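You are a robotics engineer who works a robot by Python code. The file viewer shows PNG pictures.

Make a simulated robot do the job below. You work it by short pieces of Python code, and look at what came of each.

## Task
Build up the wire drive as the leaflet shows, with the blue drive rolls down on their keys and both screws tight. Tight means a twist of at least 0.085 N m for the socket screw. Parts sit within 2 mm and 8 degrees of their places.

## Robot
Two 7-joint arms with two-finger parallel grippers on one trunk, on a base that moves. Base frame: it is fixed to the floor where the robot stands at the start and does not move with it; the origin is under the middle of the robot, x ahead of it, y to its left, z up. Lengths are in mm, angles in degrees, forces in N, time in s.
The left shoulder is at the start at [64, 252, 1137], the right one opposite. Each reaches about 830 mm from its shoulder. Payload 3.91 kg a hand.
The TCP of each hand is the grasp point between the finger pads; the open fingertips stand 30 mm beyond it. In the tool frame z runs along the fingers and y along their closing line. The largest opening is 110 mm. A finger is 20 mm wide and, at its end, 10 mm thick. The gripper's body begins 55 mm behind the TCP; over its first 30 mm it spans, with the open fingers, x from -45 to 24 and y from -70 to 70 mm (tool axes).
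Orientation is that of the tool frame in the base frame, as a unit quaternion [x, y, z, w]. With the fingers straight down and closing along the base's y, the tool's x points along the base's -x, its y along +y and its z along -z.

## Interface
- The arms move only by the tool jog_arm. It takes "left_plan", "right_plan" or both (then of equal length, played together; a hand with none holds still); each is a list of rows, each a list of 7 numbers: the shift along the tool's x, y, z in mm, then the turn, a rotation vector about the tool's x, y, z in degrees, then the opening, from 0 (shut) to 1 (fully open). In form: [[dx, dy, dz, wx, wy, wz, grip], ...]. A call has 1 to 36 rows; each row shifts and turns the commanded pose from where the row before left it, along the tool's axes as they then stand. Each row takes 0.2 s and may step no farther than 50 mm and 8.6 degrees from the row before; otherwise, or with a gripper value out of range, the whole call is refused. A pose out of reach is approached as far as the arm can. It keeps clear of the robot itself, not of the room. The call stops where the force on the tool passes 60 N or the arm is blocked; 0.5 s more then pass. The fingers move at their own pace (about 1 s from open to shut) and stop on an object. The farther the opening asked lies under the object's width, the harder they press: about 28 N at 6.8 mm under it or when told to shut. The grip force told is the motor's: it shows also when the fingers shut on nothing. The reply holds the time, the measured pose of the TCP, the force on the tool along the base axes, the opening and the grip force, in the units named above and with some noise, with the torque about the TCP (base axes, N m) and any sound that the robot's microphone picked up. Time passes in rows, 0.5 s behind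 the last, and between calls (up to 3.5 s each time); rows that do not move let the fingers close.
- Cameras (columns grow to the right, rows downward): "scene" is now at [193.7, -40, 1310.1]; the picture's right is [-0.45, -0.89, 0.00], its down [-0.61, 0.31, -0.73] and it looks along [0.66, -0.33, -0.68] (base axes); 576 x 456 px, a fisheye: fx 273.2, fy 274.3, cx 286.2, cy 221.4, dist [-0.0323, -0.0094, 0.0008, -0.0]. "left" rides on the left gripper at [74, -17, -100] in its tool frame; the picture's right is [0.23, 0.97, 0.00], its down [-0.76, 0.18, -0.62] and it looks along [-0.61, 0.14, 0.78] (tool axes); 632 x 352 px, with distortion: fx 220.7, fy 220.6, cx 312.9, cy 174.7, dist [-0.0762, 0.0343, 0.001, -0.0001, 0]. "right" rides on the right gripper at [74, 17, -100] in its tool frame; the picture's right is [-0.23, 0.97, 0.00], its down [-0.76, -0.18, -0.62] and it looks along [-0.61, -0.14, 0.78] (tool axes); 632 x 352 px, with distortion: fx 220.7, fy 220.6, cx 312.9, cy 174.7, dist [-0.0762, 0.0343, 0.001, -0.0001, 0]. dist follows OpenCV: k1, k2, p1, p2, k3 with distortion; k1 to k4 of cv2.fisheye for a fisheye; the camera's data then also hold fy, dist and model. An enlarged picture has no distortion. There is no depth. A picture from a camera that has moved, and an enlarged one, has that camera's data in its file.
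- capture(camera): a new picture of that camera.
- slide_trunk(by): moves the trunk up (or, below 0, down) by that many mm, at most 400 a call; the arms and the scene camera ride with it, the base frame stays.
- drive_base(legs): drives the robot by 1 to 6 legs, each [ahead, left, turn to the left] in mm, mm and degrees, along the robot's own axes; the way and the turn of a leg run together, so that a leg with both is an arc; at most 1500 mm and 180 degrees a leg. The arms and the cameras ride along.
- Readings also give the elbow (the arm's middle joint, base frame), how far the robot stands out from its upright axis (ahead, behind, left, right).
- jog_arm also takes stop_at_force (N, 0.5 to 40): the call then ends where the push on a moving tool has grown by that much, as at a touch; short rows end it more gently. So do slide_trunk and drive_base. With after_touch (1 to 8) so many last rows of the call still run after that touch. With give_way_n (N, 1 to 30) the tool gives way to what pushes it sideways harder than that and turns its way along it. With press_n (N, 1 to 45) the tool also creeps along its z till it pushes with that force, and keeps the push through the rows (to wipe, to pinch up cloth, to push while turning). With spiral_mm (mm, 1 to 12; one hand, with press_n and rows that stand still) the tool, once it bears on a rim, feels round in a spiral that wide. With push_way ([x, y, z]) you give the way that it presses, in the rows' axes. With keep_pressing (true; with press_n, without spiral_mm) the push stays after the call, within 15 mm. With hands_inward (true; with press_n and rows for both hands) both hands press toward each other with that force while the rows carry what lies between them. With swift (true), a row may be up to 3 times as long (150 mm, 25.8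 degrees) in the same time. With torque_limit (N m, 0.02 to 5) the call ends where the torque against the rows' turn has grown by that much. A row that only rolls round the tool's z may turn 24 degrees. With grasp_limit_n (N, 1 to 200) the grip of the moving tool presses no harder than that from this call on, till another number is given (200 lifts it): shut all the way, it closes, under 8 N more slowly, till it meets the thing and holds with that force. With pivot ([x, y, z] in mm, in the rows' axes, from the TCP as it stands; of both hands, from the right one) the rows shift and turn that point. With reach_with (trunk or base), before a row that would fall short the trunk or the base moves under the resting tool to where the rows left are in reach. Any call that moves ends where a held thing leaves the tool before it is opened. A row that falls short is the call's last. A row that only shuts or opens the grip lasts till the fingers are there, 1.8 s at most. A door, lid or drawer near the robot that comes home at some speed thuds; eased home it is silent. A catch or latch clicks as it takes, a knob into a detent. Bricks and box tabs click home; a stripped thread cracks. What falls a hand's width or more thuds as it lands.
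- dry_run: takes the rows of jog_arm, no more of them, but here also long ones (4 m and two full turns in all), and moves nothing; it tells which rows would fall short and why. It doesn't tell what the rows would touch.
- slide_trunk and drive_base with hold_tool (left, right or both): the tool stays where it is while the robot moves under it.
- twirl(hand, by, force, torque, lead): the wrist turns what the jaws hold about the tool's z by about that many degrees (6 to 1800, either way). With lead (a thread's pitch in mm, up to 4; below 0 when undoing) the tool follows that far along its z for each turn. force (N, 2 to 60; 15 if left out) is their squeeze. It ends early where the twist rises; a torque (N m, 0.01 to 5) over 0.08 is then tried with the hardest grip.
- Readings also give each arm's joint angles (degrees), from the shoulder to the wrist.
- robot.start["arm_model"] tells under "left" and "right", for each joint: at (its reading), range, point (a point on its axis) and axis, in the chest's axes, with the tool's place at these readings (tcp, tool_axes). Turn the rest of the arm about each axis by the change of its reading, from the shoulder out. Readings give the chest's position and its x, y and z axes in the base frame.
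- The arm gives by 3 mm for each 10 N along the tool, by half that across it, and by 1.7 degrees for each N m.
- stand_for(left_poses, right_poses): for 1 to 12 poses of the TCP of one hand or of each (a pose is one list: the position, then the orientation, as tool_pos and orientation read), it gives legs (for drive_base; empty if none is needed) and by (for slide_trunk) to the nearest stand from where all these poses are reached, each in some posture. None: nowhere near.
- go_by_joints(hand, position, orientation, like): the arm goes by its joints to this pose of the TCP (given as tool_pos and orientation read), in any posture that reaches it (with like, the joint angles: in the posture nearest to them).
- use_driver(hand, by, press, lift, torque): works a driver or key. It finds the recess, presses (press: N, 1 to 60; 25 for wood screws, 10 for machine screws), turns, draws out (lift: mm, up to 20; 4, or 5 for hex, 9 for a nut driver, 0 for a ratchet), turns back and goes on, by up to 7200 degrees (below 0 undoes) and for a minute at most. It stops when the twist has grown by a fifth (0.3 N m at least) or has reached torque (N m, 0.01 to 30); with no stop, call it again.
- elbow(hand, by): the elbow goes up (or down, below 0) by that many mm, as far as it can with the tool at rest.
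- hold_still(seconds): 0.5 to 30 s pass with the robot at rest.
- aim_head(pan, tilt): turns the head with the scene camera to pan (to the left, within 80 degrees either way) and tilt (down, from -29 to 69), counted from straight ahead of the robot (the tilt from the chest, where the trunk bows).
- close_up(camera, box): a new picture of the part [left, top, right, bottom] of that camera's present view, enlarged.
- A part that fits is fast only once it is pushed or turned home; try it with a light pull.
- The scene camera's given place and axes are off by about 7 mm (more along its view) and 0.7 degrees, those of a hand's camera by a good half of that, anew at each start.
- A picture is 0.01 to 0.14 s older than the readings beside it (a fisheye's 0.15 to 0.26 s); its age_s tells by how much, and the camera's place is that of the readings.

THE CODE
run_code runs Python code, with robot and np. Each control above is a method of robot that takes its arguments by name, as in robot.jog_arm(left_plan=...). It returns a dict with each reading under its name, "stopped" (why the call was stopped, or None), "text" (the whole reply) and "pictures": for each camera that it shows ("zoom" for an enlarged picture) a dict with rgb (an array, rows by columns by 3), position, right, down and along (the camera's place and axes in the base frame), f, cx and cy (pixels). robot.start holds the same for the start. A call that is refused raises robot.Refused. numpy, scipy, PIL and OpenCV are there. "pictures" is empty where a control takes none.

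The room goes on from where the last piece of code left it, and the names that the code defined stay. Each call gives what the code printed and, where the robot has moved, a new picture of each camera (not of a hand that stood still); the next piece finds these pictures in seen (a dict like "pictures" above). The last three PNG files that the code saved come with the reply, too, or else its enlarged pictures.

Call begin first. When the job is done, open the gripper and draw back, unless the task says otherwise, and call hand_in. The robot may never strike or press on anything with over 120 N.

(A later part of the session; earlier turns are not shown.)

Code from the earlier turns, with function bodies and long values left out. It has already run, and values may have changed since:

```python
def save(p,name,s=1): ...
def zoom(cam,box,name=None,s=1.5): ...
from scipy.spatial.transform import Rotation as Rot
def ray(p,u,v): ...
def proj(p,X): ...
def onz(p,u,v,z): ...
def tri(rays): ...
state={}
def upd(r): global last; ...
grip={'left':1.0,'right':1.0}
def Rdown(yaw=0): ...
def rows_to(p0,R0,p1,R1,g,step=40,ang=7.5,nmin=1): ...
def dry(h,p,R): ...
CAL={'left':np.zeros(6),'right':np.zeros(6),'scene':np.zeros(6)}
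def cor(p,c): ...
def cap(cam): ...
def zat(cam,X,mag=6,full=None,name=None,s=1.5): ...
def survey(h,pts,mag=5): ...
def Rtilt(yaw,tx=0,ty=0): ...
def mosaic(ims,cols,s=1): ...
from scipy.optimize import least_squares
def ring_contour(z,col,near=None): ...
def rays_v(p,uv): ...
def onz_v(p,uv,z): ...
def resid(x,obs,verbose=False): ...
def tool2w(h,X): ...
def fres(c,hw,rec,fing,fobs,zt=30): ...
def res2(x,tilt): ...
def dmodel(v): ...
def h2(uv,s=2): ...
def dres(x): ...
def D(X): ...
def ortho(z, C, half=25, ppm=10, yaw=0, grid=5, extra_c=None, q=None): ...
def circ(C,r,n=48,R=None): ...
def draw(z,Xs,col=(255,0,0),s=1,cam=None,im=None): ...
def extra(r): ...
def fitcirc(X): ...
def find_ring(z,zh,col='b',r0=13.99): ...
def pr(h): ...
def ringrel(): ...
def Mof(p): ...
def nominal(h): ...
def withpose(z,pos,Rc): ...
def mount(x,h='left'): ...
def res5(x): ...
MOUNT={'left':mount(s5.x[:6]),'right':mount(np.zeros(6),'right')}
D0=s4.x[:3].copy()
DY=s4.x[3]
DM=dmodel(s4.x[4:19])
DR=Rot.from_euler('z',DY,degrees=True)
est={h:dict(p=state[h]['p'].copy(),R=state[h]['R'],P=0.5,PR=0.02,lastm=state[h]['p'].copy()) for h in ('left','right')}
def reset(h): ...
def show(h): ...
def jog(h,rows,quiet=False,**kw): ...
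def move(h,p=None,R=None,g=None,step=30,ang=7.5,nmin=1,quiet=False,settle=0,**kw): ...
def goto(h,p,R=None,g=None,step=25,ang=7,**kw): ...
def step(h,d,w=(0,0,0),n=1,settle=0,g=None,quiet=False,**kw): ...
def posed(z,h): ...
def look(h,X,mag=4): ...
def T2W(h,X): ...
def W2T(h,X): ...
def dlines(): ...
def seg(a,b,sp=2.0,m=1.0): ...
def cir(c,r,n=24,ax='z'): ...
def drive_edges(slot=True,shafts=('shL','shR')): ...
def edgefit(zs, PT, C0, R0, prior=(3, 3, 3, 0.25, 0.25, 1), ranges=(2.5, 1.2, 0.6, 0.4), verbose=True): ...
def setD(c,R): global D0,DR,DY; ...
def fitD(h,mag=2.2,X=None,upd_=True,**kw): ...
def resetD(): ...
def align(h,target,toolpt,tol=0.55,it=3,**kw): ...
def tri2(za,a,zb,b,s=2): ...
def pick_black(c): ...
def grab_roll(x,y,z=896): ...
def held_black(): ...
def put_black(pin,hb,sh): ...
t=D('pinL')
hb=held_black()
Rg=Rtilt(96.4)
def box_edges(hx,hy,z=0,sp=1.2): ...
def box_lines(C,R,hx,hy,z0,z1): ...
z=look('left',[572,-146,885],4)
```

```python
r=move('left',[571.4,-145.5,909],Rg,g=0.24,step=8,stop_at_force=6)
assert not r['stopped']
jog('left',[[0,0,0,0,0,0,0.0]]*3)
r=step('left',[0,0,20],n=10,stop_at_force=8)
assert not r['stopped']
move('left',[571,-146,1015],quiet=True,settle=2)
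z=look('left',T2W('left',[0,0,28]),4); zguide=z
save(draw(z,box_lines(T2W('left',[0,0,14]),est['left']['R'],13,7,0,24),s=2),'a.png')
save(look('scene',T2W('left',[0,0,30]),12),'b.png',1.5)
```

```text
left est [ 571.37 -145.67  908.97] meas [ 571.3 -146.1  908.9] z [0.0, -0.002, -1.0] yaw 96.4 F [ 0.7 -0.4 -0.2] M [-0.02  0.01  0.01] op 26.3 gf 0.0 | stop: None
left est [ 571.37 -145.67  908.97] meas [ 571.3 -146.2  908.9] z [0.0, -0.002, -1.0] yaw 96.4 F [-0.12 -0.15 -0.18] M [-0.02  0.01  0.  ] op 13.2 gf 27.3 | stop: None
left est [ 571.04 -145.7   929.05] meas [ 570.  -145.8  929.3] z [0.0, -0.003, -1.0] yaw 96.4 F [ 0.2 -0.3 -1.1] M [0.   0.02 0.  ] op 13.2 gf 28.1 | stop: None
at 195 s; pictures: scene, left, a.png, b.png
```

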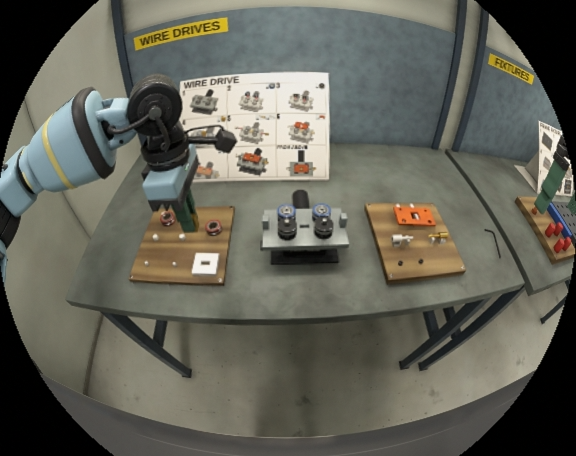

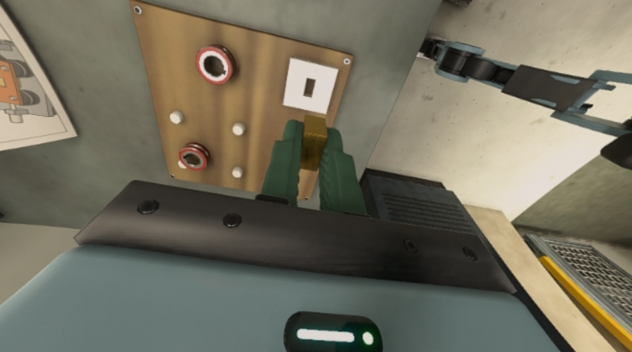

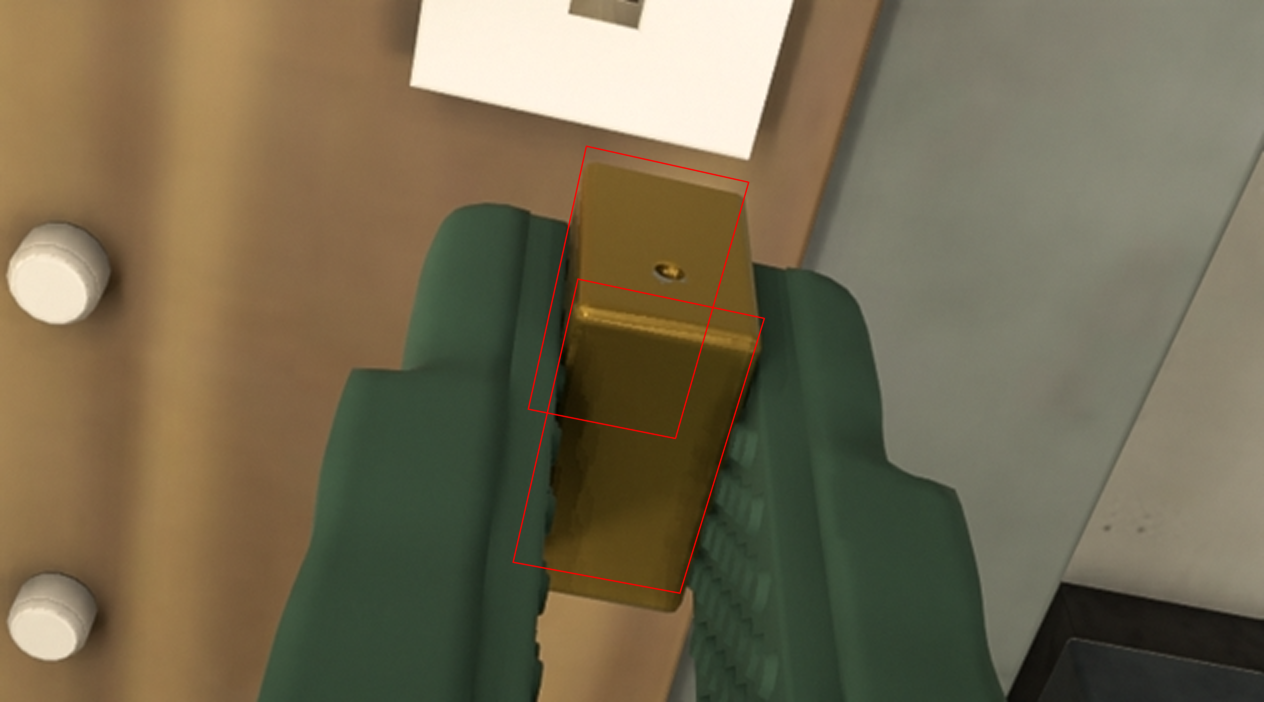

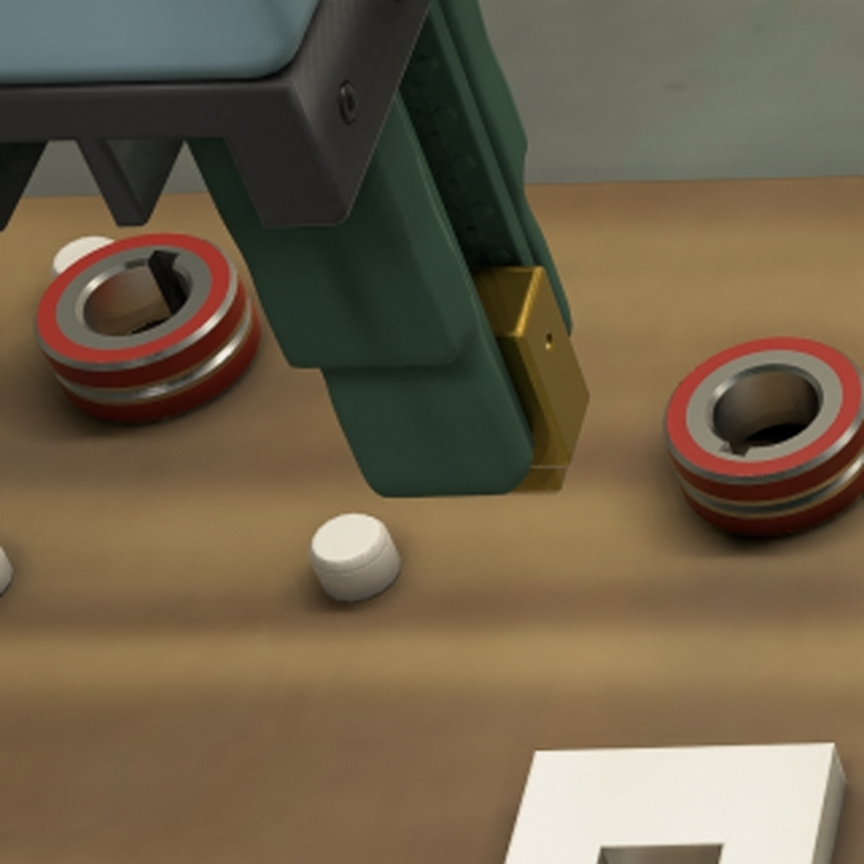

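```python
def toolpic(z,h): return withpose(z,*MOUNT[h])
zt=toolpic(zguide,'left')
pk=[((1,-1,0),(577,305)),((1,1,0),(762,338)),((-1,1,0),(681,612)),((1,-1,1),(586,162)),((1,1,1),(743,196))]
def rs(x):
    return np.concatenate([proj(zt,[x[0]+a*12.8,x[1]+b*6.8,x[2]+c*x[3]])[0]-h2(uv) for (a,b,c),uv in pk]+[proj(zt,[x[0]+13,x[1],x[2]+x[3]-17.8])[0]-h2((669,271))])
s=least_squares(rs,[0,0,14,24]); print(s.x,s.fun)
gq=s.x.copy()
Rp=Rtilt(90+6.45)
move('left',[D0[0],D0[1],1015],Rp,quiet=True)
goto('left',[D0[0],D0[1],1000],Rp)
z=fitD('left',shafts=('shR',),slot=False,mag=2.0); save(draw(z,dlines(),s=2),'a.png'); print(W2T('left',D([0,0,0])))
```

```text
[-0.68  0.11 12.05 25.16] [ 0.67 -1.05 -0.57  1.5  -1.87 -0.28  0.51 -0.89  0.9  -0.45  0.34  1.03]
left est [ 653.39 -338.27  999.94] meas [ 653.6 -338.2  999.8] z [0.001, -0.001, -1.0] yaw 96.4 F [ 0.3 -0.2 -1.1] M [0.01 0.03 0.  ] op 13.2 gf 28.0 | stop: None
fit [ 0.47 -0.79  0.06 -0.   -0.15  0.01] n 141 med 0.06
drive [ 653.77 -339.09  911.06] yaw 6.46
[ 0.72 -0.25 88.88]
at 198 s; pictures: scene, left, a.png
```

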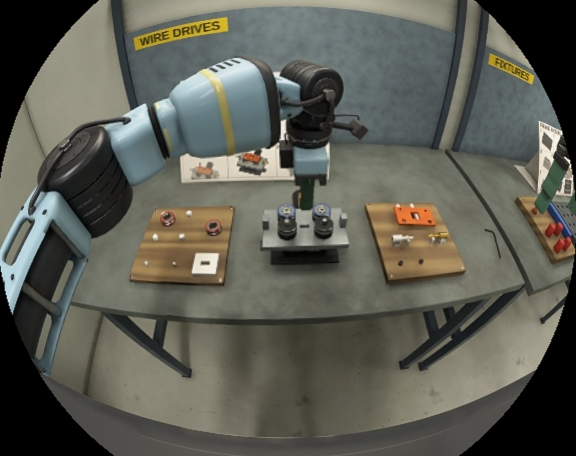

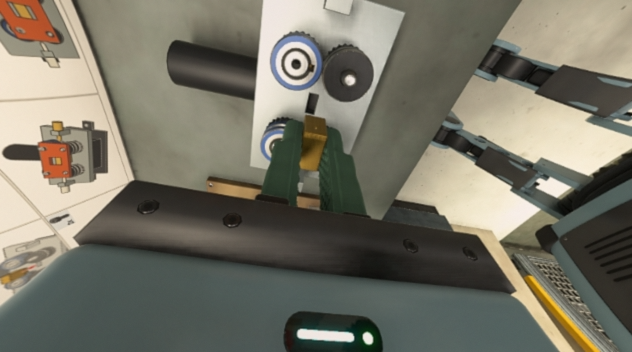

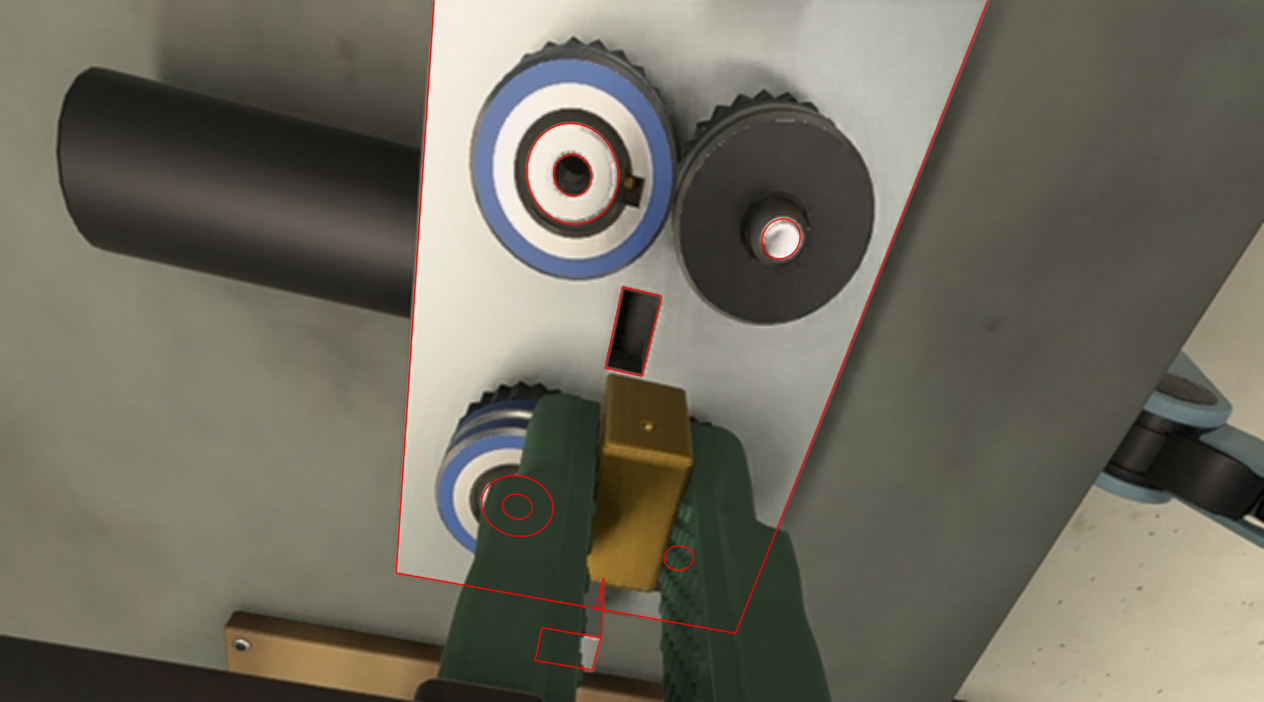

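```python
_de=drive_edges
def drive_edges(slot=True,shafts=('shL','shR'),rings=(),pins=()):
    P,T=_de(slot,shafts); E=[(P,T)]
    for k in rings: E+= [cir(DM[k]+[0,0,-0.5],14.05,40),cir(DM[k],8.0,24)]
    for k in pins: E.append(cir(DM[k],3.3,16))
    return np.vstack([e[0] for e in E]),np.vstack([e[1] for e in E])
kw=dict(shafts=('shR',),slot=False,mag=2.0,rings=('shR',))
e=D([0,0,0])-T2W('left',[gq[0],gq[1],62]); step('left',e,n=4,stop_at_force=6,settle=1)
z=fitD('left',**kw); print(W2T('left',D([0,0,0])))
e=D([0,0,0])-T2W('left',[gq[0],gq[1],49]); step('left',e,n=4,stop_at_force=6,settle=1)
z=fitD('left',**kw); print(W2T('left',D([0,0,0]))); save(draw(z,dlines(),s=2),'a.png')
zs=look('scene',D([0,0,15]),7); 
c,R=edgefit(zs,drive_edges(slot=False,rings=('shL','shR')),D0,DR,prior=(7,7,7,.7,.7,.7),ranges=(6,3,1.5,0.8,0.5))
L=[c+R.apply(DR.inv().apply(l-D0)) for l in dlines()+box_lines(T2W('left',gq[:3]),est['left']['R'],13,7,0,gq[3])]
save(draw(zs,L,s=2),'b.png')
```

```text
left est [ 654.25 -339.77  972.68] meas [ 655.2 -340.1  971.6] z [0.002, -0.002, -1.0] yaw 96.3 F [ 0.5  0.5 -1.2] M [-0.02 -0.03  0.04] op 13.2 gf 28.6 | stop: None
fit [-0.59  0.87 -1.7  -0.05 -0.34 -0.01] n 185 med 0.075
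drive [ 653.19 -338.22  909.36] yaw 6.45
[-1.82  0.99 63.31]
left est [ 653.46 -338.47  958.04] meas [ 654.1 -337.4  956.9] z [0.002, -0.003, -1.0] yaw 96.3 F [ 0.1  0.3 -1.1] M [-0.01  0.   -0.01] op 13.2 gf 28.1 | stop: None
fit [-1.06 -0.61  0.39 -0.04 -0.35 -0.14] n 168 med 0.067
drive [ 652.13 -338.83  909.75] yaw 6.31
[ 0.04  1.45 48.29]
fit [-7.34  1.39  9.23 -2.55 -0.25 -1.2 ] n 143 med 0.133
at 201 s; pictures: scene, left, a.png, b.png
```

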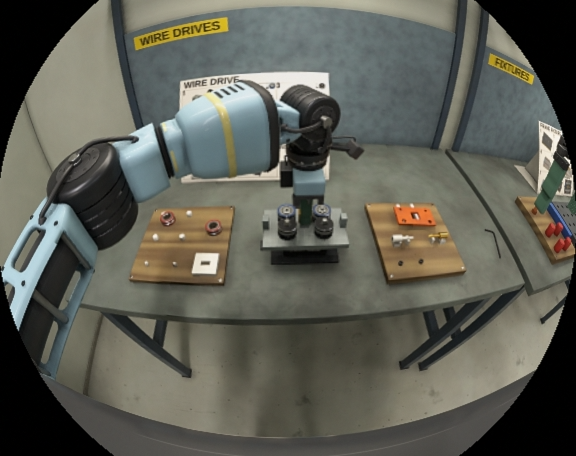

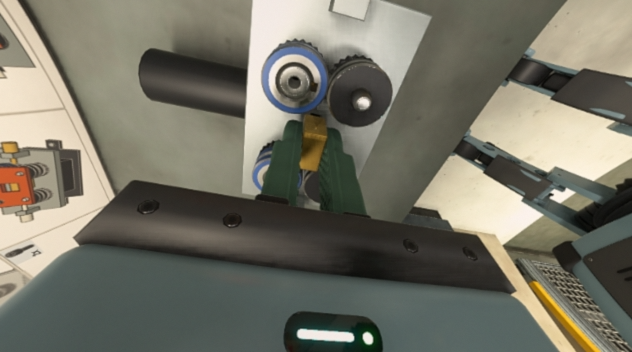

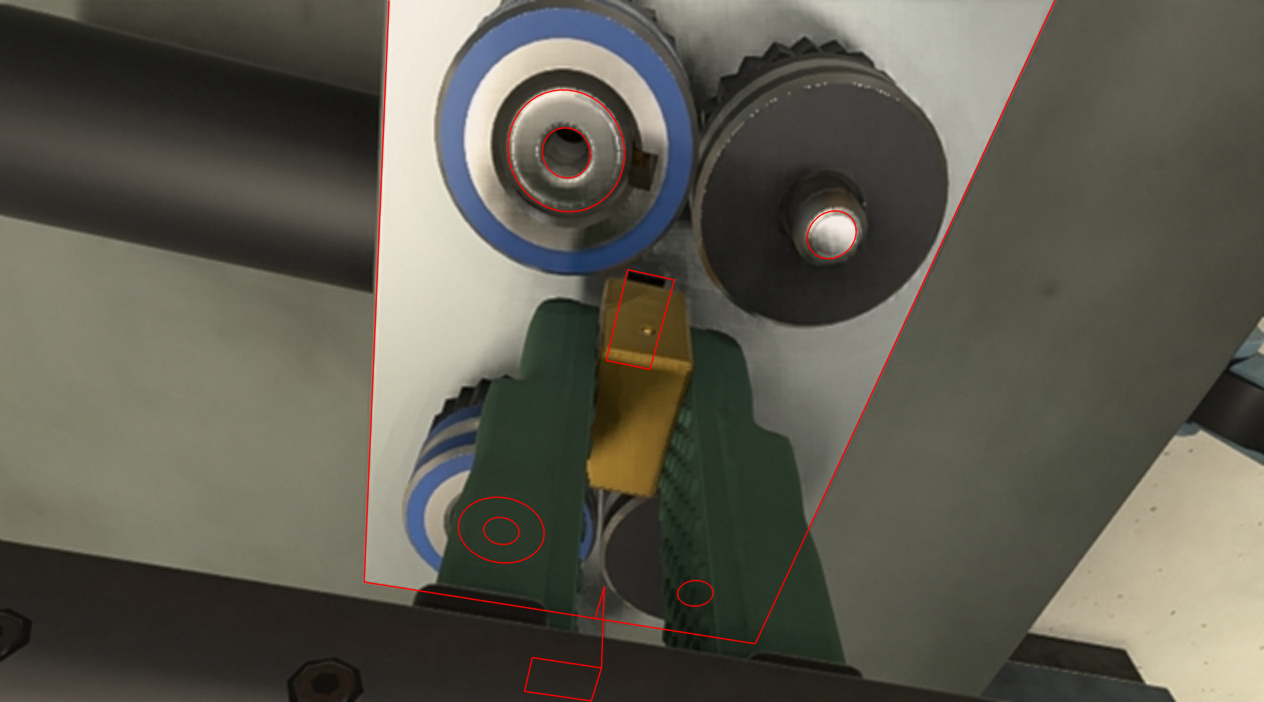

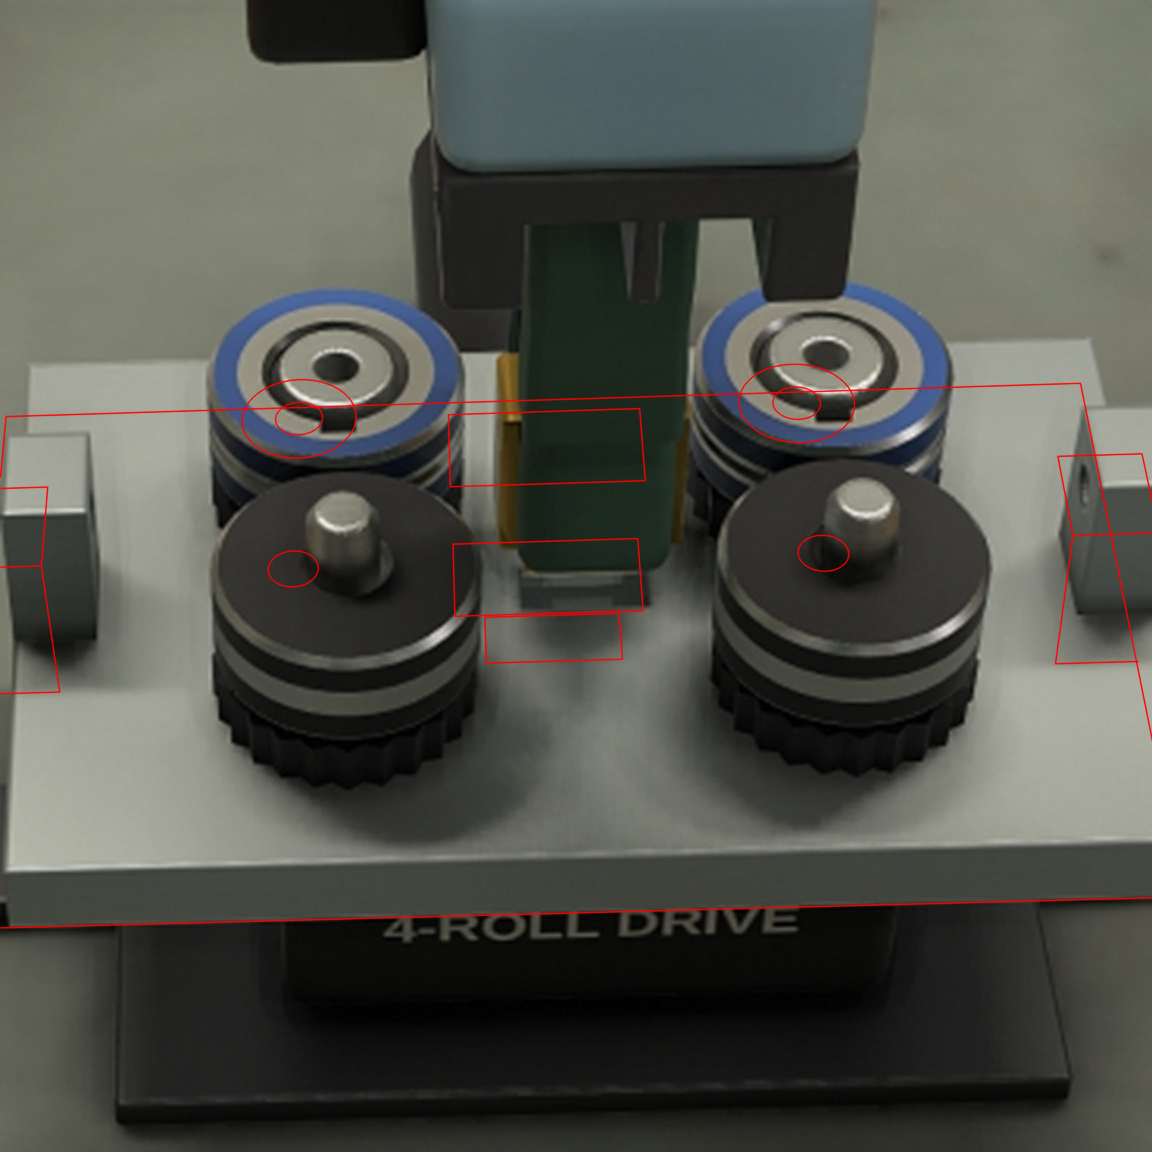

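```python
def pnp(z,pk,prior=(7,7,7,.7,.7,.7),s=2):
    X=np.array([D(k) for k in pk]); uv=h2(list(pk.values()),s)
    so=least_squares(lambda c:np.r_[((proj(cor(z,c),X)-uv)/0.7).ravel(),c/np.array(prior)],np.zeros(6),loss='soft_l1')
    print('pnp',so.x,'rms',np.sqrt(np.mean(so.fun[:-6]**2))*0.7); return so.x
cs=pnp(zs,dict(shL=(336,368),shR=(827,354),pinL=(342,510),pinR=(863,496),plBL=(31,365),plBR=(1090,340),plFL=(8,872),LtFI=(88,512),LtBI=(88,434),RtFI=(1101,487),RtBI=(1083,408),RbFI=(1078,612),LbFI=(96,638),slFL=(519,607),slFR=(650,603)))
CAL['scene']=cs.copy()
zs2=cor(zs,cs)
def onplane(z,uv,P0,n,s=2):
    o,d=ray(z,*h2(uv,s)); return o+d*((P0-o)@n)/(d@n)
def W2D(X): return DR.inv().apply(np.array(X)-D0)
for uv in [(501,547),(684,541),(500,422),(691,416)]:
    print(uv,W2D(onplane(zs2,uv,T2W('left',[0,7,20]),DR.apply([1,0,0]))))
print('hand says',W2D(T2W('left',[gq[0],gq[1],gq[2]+gq[3]])))
save(draw(zs2,dlines()+box_lines(T2W('left',gq[:3]),est['left']['R'],13,7,0,gq[3]),s=2),'b.png')
```

```text
pnp [-0.58  5.57  4.16 -0.29 -0.23  0.74] rms 0.8172204737874375
(501, 547) [-5.43 12.45 14.05]
(684, 541) [ -5.43 -13.12  14.29]
(500, 422) [-5.43 13.07 38.37]
(691, 416) [ -5.43 -12.73  38.57]
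hand says [ 1.39  0.75 11.07]
at 201 s; pictures: b.png
```

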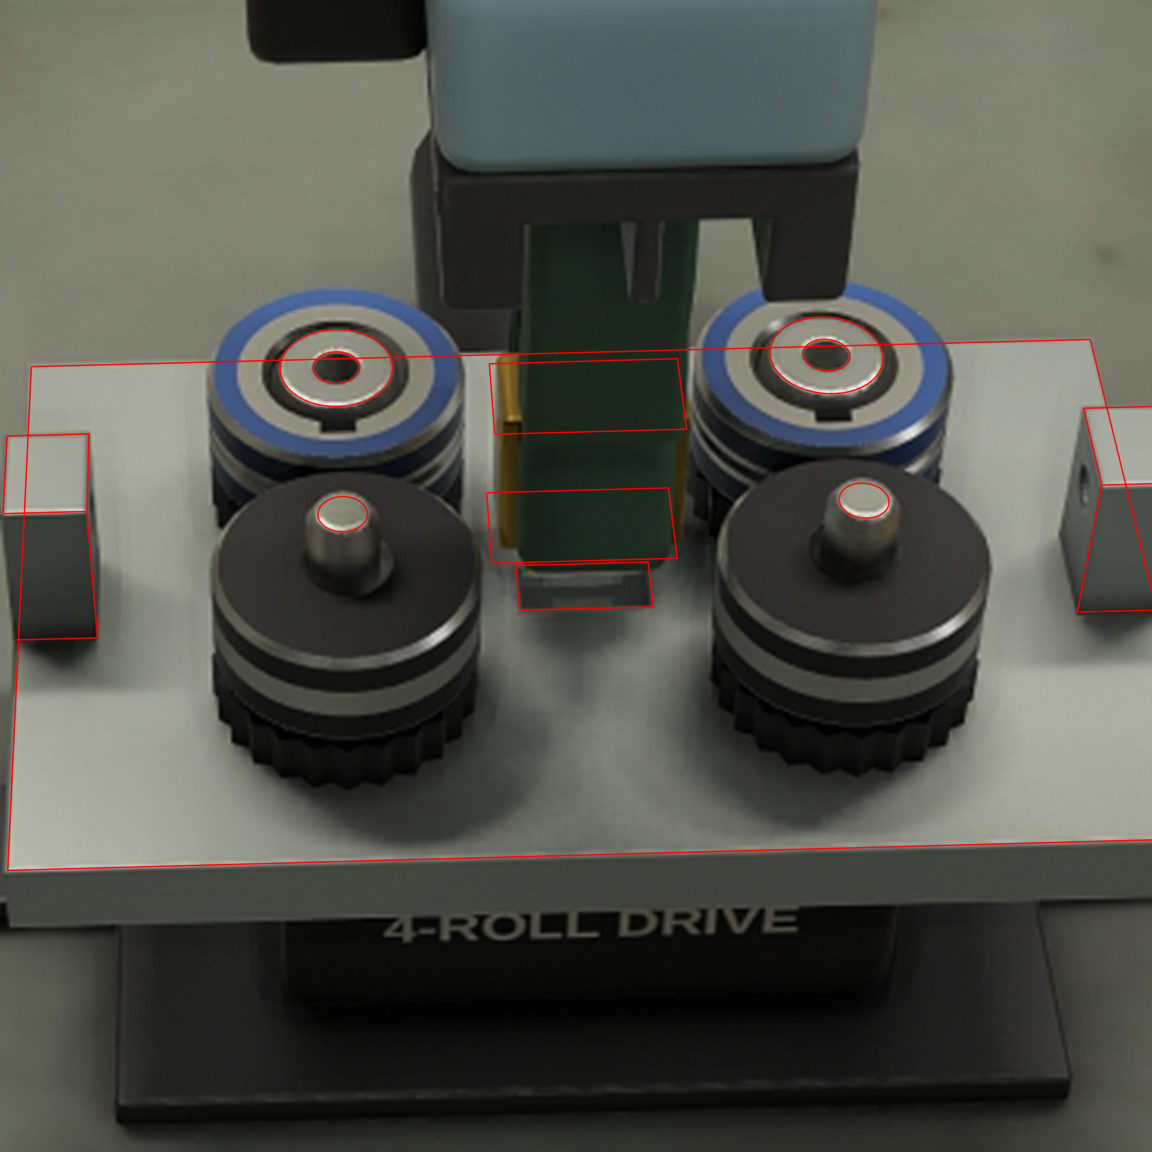

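```python
step('left',DR.apply([-1.2,0.1,0]),settle=1,quiet=True)
z=fitD('left',**kw); print(W2T('left',D([0,0,0])))
r=step('left',[0,0,-15.5],n=16,stop_at_force=6,settle=2)
z=fitD('left',**kw); print(W2T('left',D([0,0,0])))
save(look('left',T2W('left',[0,0,28]),4),'a.png',1.5)
save(look('scene',D([0,0,15]),10),'b.png',1.5)
```

```text
fit [ 1.31  0.3   2.27 -0.12 -0.48  0.  ] n 164 med 0.072
drive [ 653.44 -338.53  912.02] yaw 6.31
[ 0.14 -0.91 45.97]
left est [ 652.9 -338.5  946.2] meas [ 652.9 -338.5  946.2] z [0.004, -0.004, -1.0] yaw 96.2 F [ 0.4 -0.3  0. ] M [ 0.04 -0.04 -0.01] op 13.2 gf 28.2 | stop: stopped in row 17 (left hand): the force on the tool changed by as much as was asked; the commanded pose now lies on the row's line, as far along as the tool got
    ["stopped in row 17 (left hand): the force on the tool changed by as much as was asked; the commanded pose now lies on the row's line, as far along as the tool got"]
fit [ 0.21  0.01 -1.68 -0.04 -0.51 -0.08] n 142 med 0.051
drive [ 653.65 -338.52  910.34] yaw 6.23
[-0.06 -0.6  35.86]
at 205 s; pictures: scene, left, a.png, b.png
```

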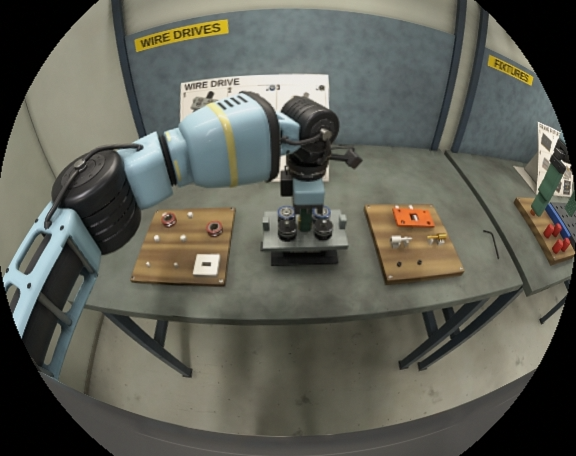

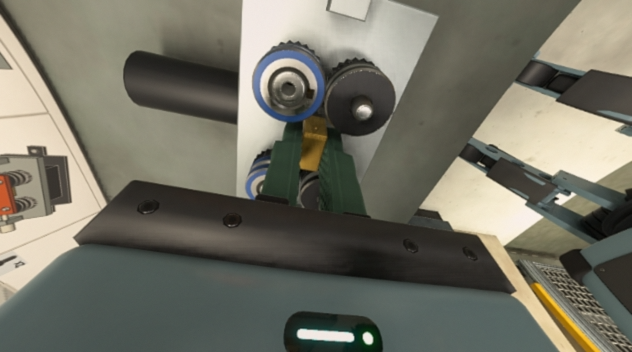

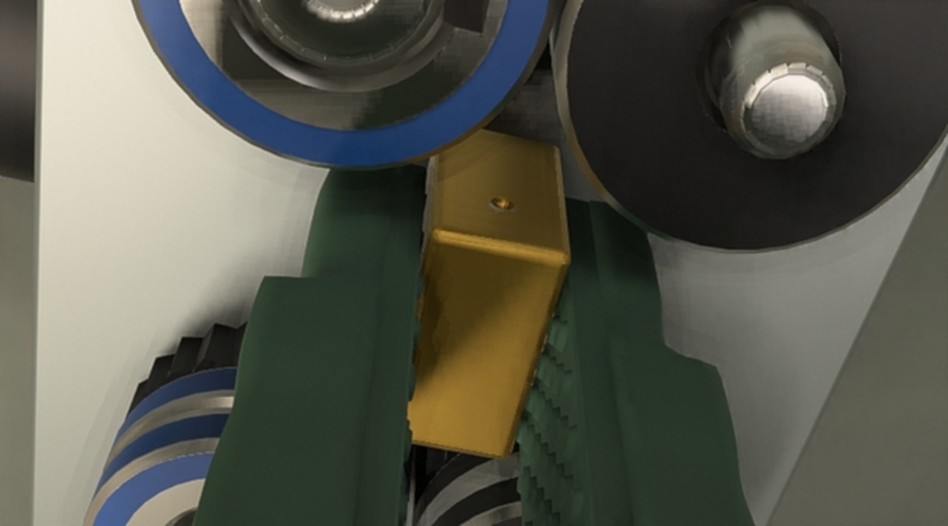

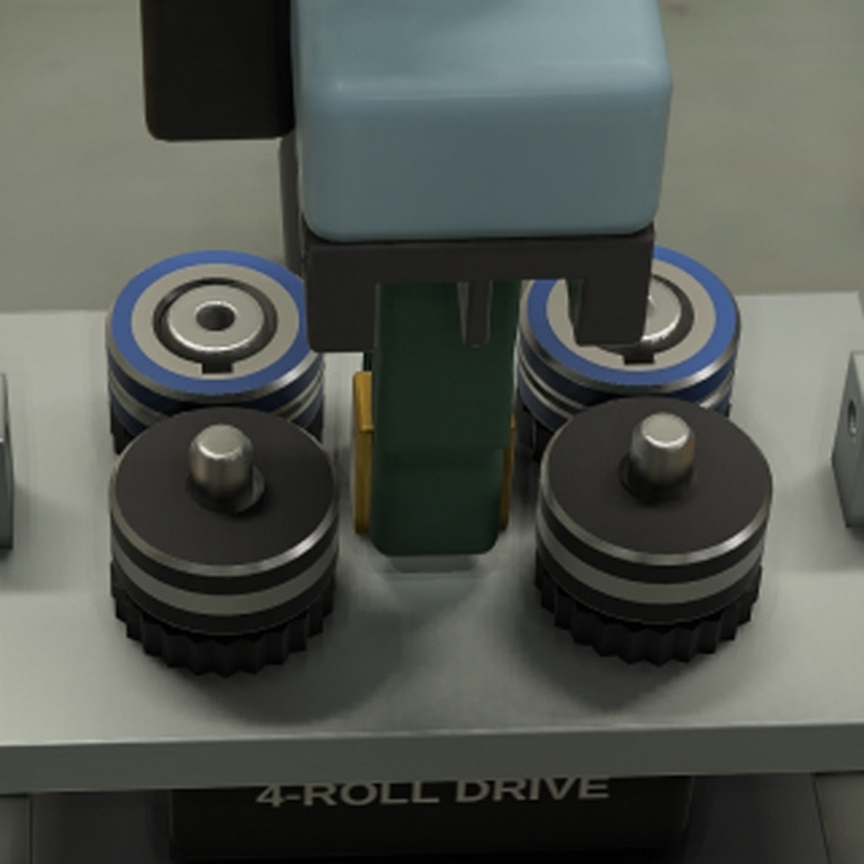

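```python
resetD()
jog('left',[[0,0,0,0,0,0,0.19]]*2,quiet=True)
step('left',[0,0,45],n=6,stop_at_force=8)
move('left',[640,-320,1020],Rtilt(50),quiet=True)
goto('left',[610,-338,1000],Rtilt(6.45),g=1.0)
z=fitD('left',slot=False,rings=('shL','shR'))
save(draw(z,box_lines(D([0,0,25]),DR,7,13,0,-25),s=2),'a.png')
```

```text
left est [ 653.11 -338.97  991.3 ] meas [ 653.3 -339.4  991.4] z [0.004, -0.004, -1.0] yaw 96.2 F [-1.3 -0.3  0.4] M [0.02 0.01 0.02] op 21.0 gf 0.1 | stop: None
left est [ 610.07 -337.49  999.35] meas [ 610.2 -336.6  998.2] z [0.001, 0.0, -1.0] yaw 6.4 F [ 0.2 -1.5  0.4] M [-0.01  0.01  0.02] op 109.5 gf 0.2 | stop: None
fit [-0.65 -0.25 -0.64  0.13  0.08  0.01] n 360 med 0.07
drive [ 652.65 -338.55  910.36] yaw 6.46
at 212 s; pictures: scene, left, a.png
```

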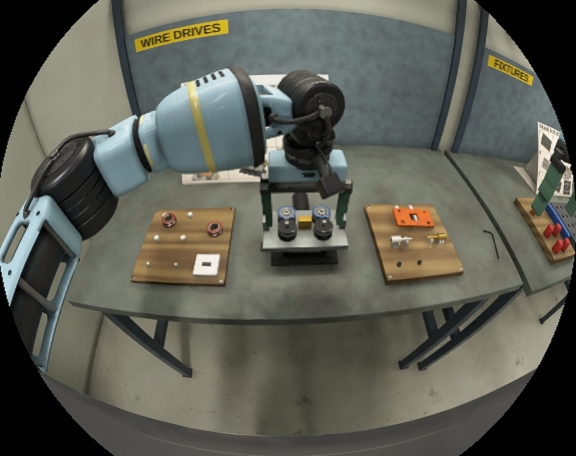

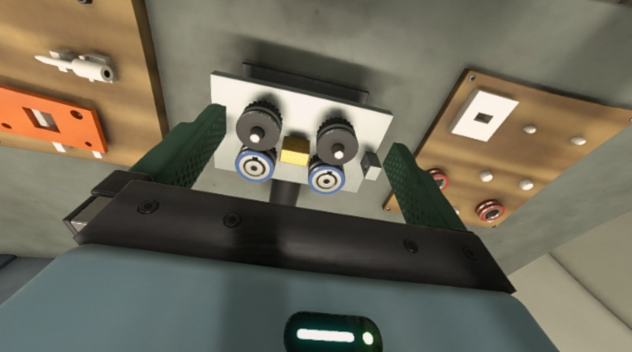

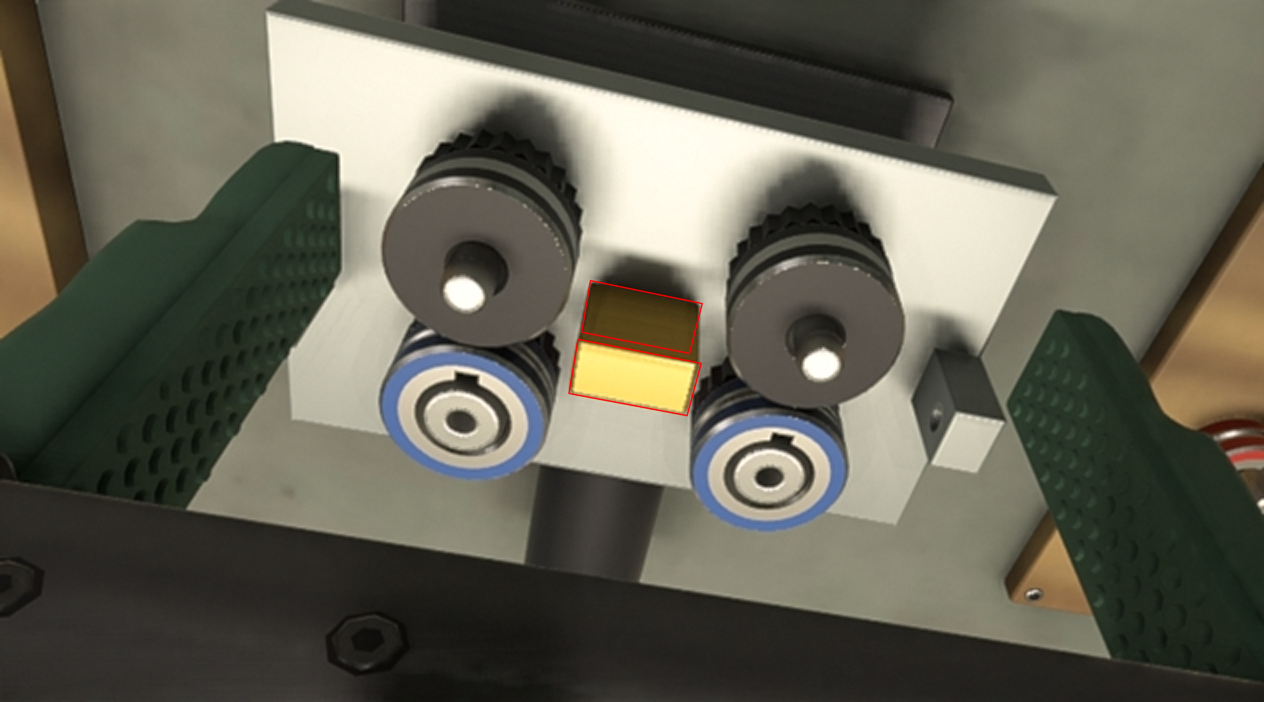

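```python
resetD()
move('left',[600,-300,1040],quiet=True); move('left',[560,-60,1040])
def dry(h,p,R):
    s=est[h]
    rows=rows_to(s['p'],s['R'],p,R,grip[h],step=49,ang=8.5)
    if len(rows)>36: rows=rows_to(s['p'],s['R'],p,R,grip[h],step=200,ang=30)
    print(robot.dry_run(**{h+'_plan':rows})['text'])
reset('right')
dry('right',[650,-590,1000],Rtilt(6.45))
goto('right',[650,-590,1000],Rtilt(6.45))
print(state['right']['q'],state['right']['el'],[l for l in last['text'].split('\n') if 'allow' in l])
```

```text
left est [ 560.07  -59.93 1037.93] meas [ 560.1  -59.9 1037.2] z [-0.004, -0.002, -1.0] yaw 6.4 F [0.6 0.3 0.3] M [0.03 0.   0.05] op 109.5 gf 0.0 | stop: None
every row is in reach
right est [ 649.6  -589.55 1000.4 ] meas [ 649.1 -589.  1000.9] z [0.002, -0.001, -1.0] yaw 6.4 F [-0.1  0.1 -0.2] M [0.   0.01 0.  ] op 110.3 gf 0.0 | stop: None
[-31.0, 140.0, 49.0, 92.3, 114.8, -72.2, 38.4] [418.5, -774.6, 1273.4] ["right joints allow a turn about the tool's z of: [140.0, -210.0]"]
at 219 s; pictures: scene, right, left
```

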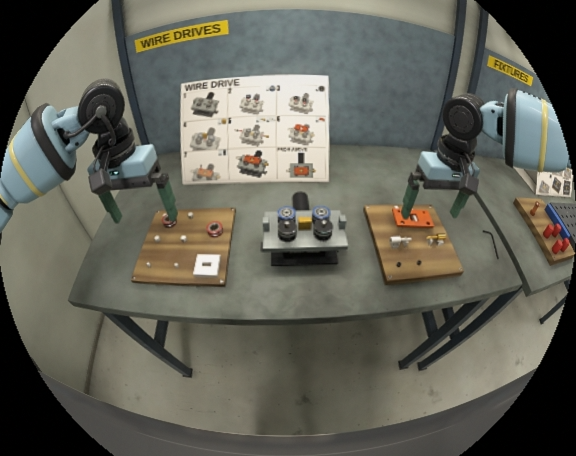

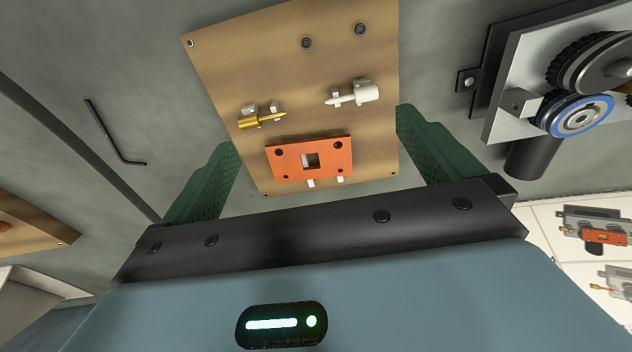

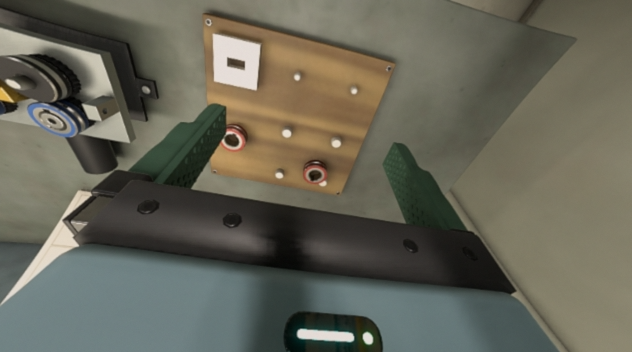

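```python
fingR=[]; ims=[]
zr1=[look('right',X,3) for X in ([655,-590,880],[595,-565,875],[715,-590,885])]
for g in (1.0,0.6,0.3):
    jog('right',[[0,0,0,0,0,0,g]]*3,quiet=True); o=state['right']['op']
    f=dict(o=o,a=look('right',T2W('right',[0,o/2,24]),6),b=look('right',T2W('right',[0,-o/2,24]),6)); fingR.append(f)
    for k,sg in (('b',-1),('a',1)):
        oo=(o/2+0.78)*sg
        ims.append(draw(f[k],[np.array([T2W('right',x) for x in [[9.66,oo,10],[9.66,oo,30],[-9.66,oo,30],[-9.66,oo,10]]])]))
save(mosaic(ims,2),'a.png')
```

```text
at 222 s; pictures: scene, right, a.png
```

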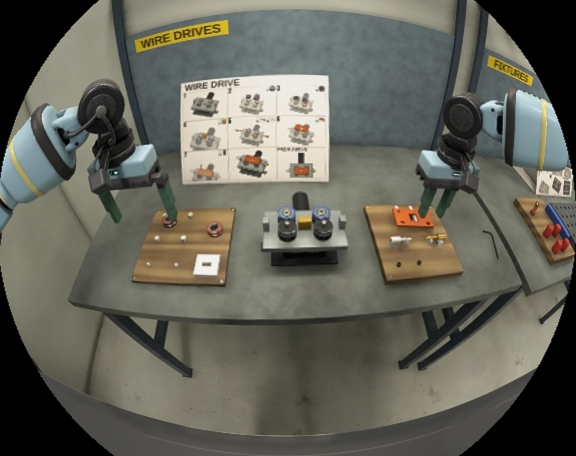

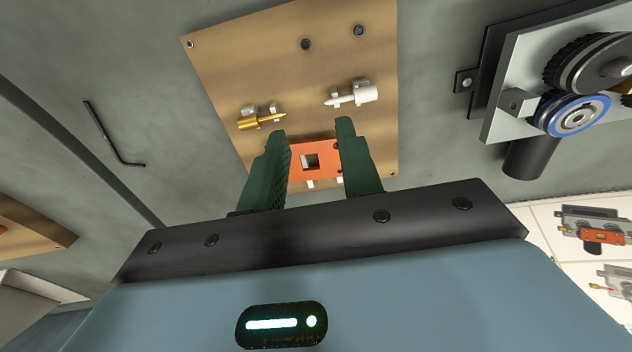

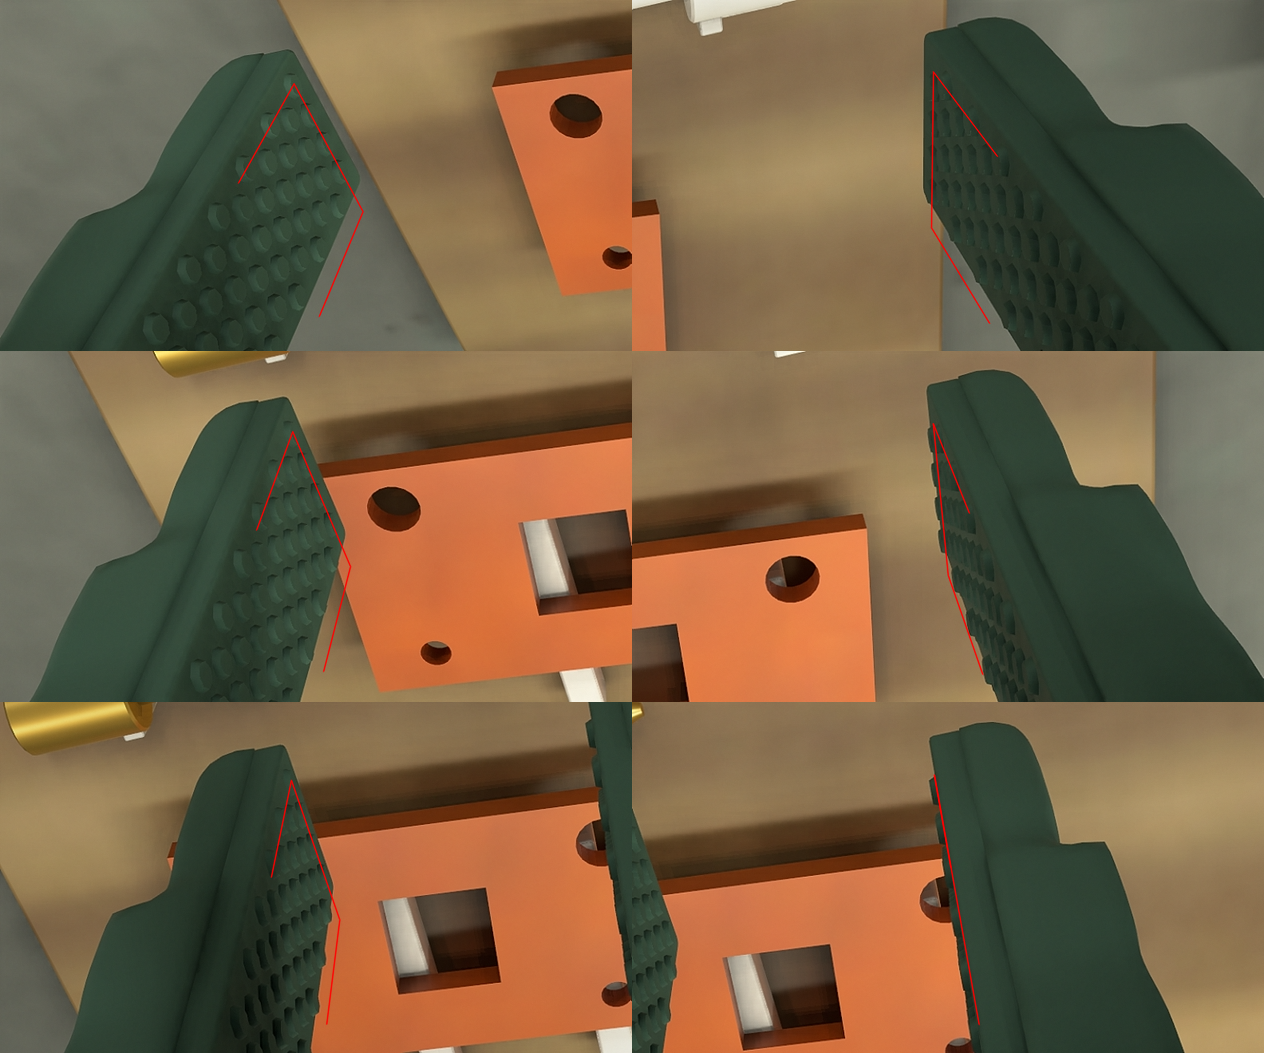

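```python
fobsR=[(0,'b',1,(291,49)),(0,'b',-1,(360,180)),(0,'a',1,(293,34)),(0,'a',-1,(292,197)),(1,'b',1,(287,46)),(1,'b',-1,(345,183)),(1,'a',1,(295,34)),(2,'b',1,(284,42)),(2,'b',-1,(333,184)),(2,'a',1,(298,36))]
def fresR(x):
    mp,mR=mount(x,'right')
    return np.concatenate([(proj(withpose(fingR[i][k],mp,mR),[sx*9.66,(1 if k=='a' else -1)*(fingR[i]['o']/2+0.78),30])[0]-uv)/2 for i,k,sx,uv in fobsR])
sR=least_squares(lambda x:np.r_[fresR(x),x[:3]/4,x[3:]/0.4],np.zeros(6)); print(sR.x,sR.fun)
MOUNT['right']=mount(sR.x,'right')
rv=[]
for p,R in [([640,-400,1010],Rtilt(6.45)),([630,-340,1010],Rtilt(6.45)),([650,-320,1010],Rtilt(96.45)),([650,-350,1010],Rtilt(-83.55))]:
    dry('right',p,R); goto('right',p,R,g=1.0)
    resetD(); z=look('right',D([0,0,15]),2.0)
    c,Rr=edgefit(z,drive_edges(slot=False,rings=('shL','shR')),D0,DR,prior=(4,4,4,.5,.5,1),ranges=(4,2,1,0.6,0.4))
    rv.append(dict(z=z,c=c,R=Rr,tp=est['right']['p'].copy(),tR=est['right']['R']))
    print(state['right']['q'])
save(mosaic([draw(v['z'],[v['c']+v['R'].apply(DR.inv().apply(l-D0)) for l in dlines()]) for v in rv],2),'a.png')
```

```text
[-3.13  0.15 -2.86  0.05 -0.07 -0.06] [-0.67  0.13 -0.66 -0.29  0.46  0.62  0.32 -1.6   0.29 -0.33  0.25 -0.23 -0.39  0.96  0.87  0.19  0.69  0.22 -1.15  0.21 -0.78  0.04 -0.72  0.13 -0.18 -0.14]
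right hand would fall short: row 3, 4 (row 3: joint 2 at its end (1 is at the shoulder); short by 34.0 mm and 0.0 degrees; another posture of the arm reaches the last pose; with reach_with the robot looks for a place from which the rows are in reach)
    ['right hand out of reach, approached as far as the arm can: row 5 (row 5: joint 2 at its end (1 is at the shoulder); short by 8.0 mm and 0.0 degrees)']
    ['right hand out of reach, approached as far as the arm can: row 1 (row 1: joint 2 at its end (1 is at the shoulder); short by 25.0 mm and 0.0 degrees)']
right est [ 643.  -478.3 1005.8] meas [ 643.  -478.3 1005.8] z [-0.004, 0.006, -1.0] yaw 6.7 F [-0.3  0.5 -0.3] M [ 0.04 -0.02  0.02] op 109.9 gf 0.0 | stop: None
fit [-2.24 -0.68 -0.26  0.23  0.3   0.34] n 304 med 0.082
[-59.6, 146.8, 92.7, 89.2, 93.9, -95.0, 54.9]
right hand would fall short: row 1, 2, 3 (row 1: joint 2 at its end (1 is at the shoulder); short by 46.0 mm and 0.0 degrees; another posture of the arm reaches the last pose; with reach_with the robot looks for a place from which the rows are in reach)
    ['right hand out of reach, approached as far as the arm can: row 1 (row 1: joint 2 at its end (1 is at the shoulder); short by 23.0 mm and 0.0 degrees)']
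    ['right hand out of reach, approached as far as the arm can: row 1 (row 1: joint 2 at its end (1 is at the shoulder); short by 27.0 mm and 0.0 degrees)']
right est [ 642.8 -478.2 1005.8] meas [ 642.8 -478.2 1005.8] z [0.004, 0.006, -1.0] yaw 6.3 F [-0.1 -0.4 -0.5] M [-0.01  0.   -0.02] op 109.9 gf 0.1 | stop: None
fit [-1.78 -1.28 -0.37  0.18  0.34  0.44] n 302 med 0.083
[-59.5, 146.5, 92.6, 89.8, 93.6, -94.7, 55.7]
right hand would fall short: row 1, 2, 3, 4, 5, 6, 7, 8, 9, 10, 11 (row 1: joint 2 at its end (1 is at the shoulder); short by 14.0 mm and 7.0 degrees; another posture of the arm reaches the last pose; with reach_with the robot looks for a place from which the rows are in reach)
    ['right hand out of reach, approached as far as the arm can: row 1 (row 1: joint 2 at its end (1 is at the shoulder); short by 12.0 mm and 7.0 degrees)']
    ['right hand out of reach, approached as far as the arm can: row 1 (row 1: joint 2 at its end (1 is at the shoulder); short by 13.0 mm and 7.0 degrees)']
right est [ 642.9 -476.2 1005.4] meas [ 642.9 -476.2 1005.4] z [0.004, 0.004, -1.0] yaw 6.7 F [-0.1 -0.1 -0.4] M [-0.04 -0.06 -0.01] op 109.9 gf 0.0 | stop: None
fit [-2.14 -0.63 -0.94  0.11  0.31  0.25] n 304 med 0.094
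[-59.4, 146.8, 92.6, 89.5, 93.6, -94.6, 55.1]
right hand would fall short: row 1, 2, 3, 4, 5, 6, 7, 8, 9, 11 (row 1: joint 2 at its end (1 is at the shoulder); short by 12.0 mm and 7.0 degrees; another posture of the arm reaches the last pose; with reach_with the robot looks for a place from which the rows are in reach)
    ['right hand out of reach, approached as far as the arm can: row 1 (row 1: joint 2 at its end (1 is at the shoulder); short by 10.0 mm and 6.0 degrees)']
    ['right hand out of reach, approached as far as the arm can: row 1 (row 1: joint 2 at its end (1 is at the shoulder); short by 11.0 mm and 6.0 degrees)']
right est [ 644.7 -476.6 1006.6] meas [ 644.7 -476.6 1006.6] z [0.002, 0.008, -1.0] yaw 4.7 F [-0.9 -0.6  0. ] M [0.01 0.02 0.03] op 109.9 gf 0.0 | stop: None
fit [ 0.48 -0.64  0.8   0.32  0.45 -0.19] n 312 med 0.101
[-59.3, 146.9, 92.4, 89.2, 93.7, -94.5, 57.0]
at 226 s; pictures: scene, right, a.png
```

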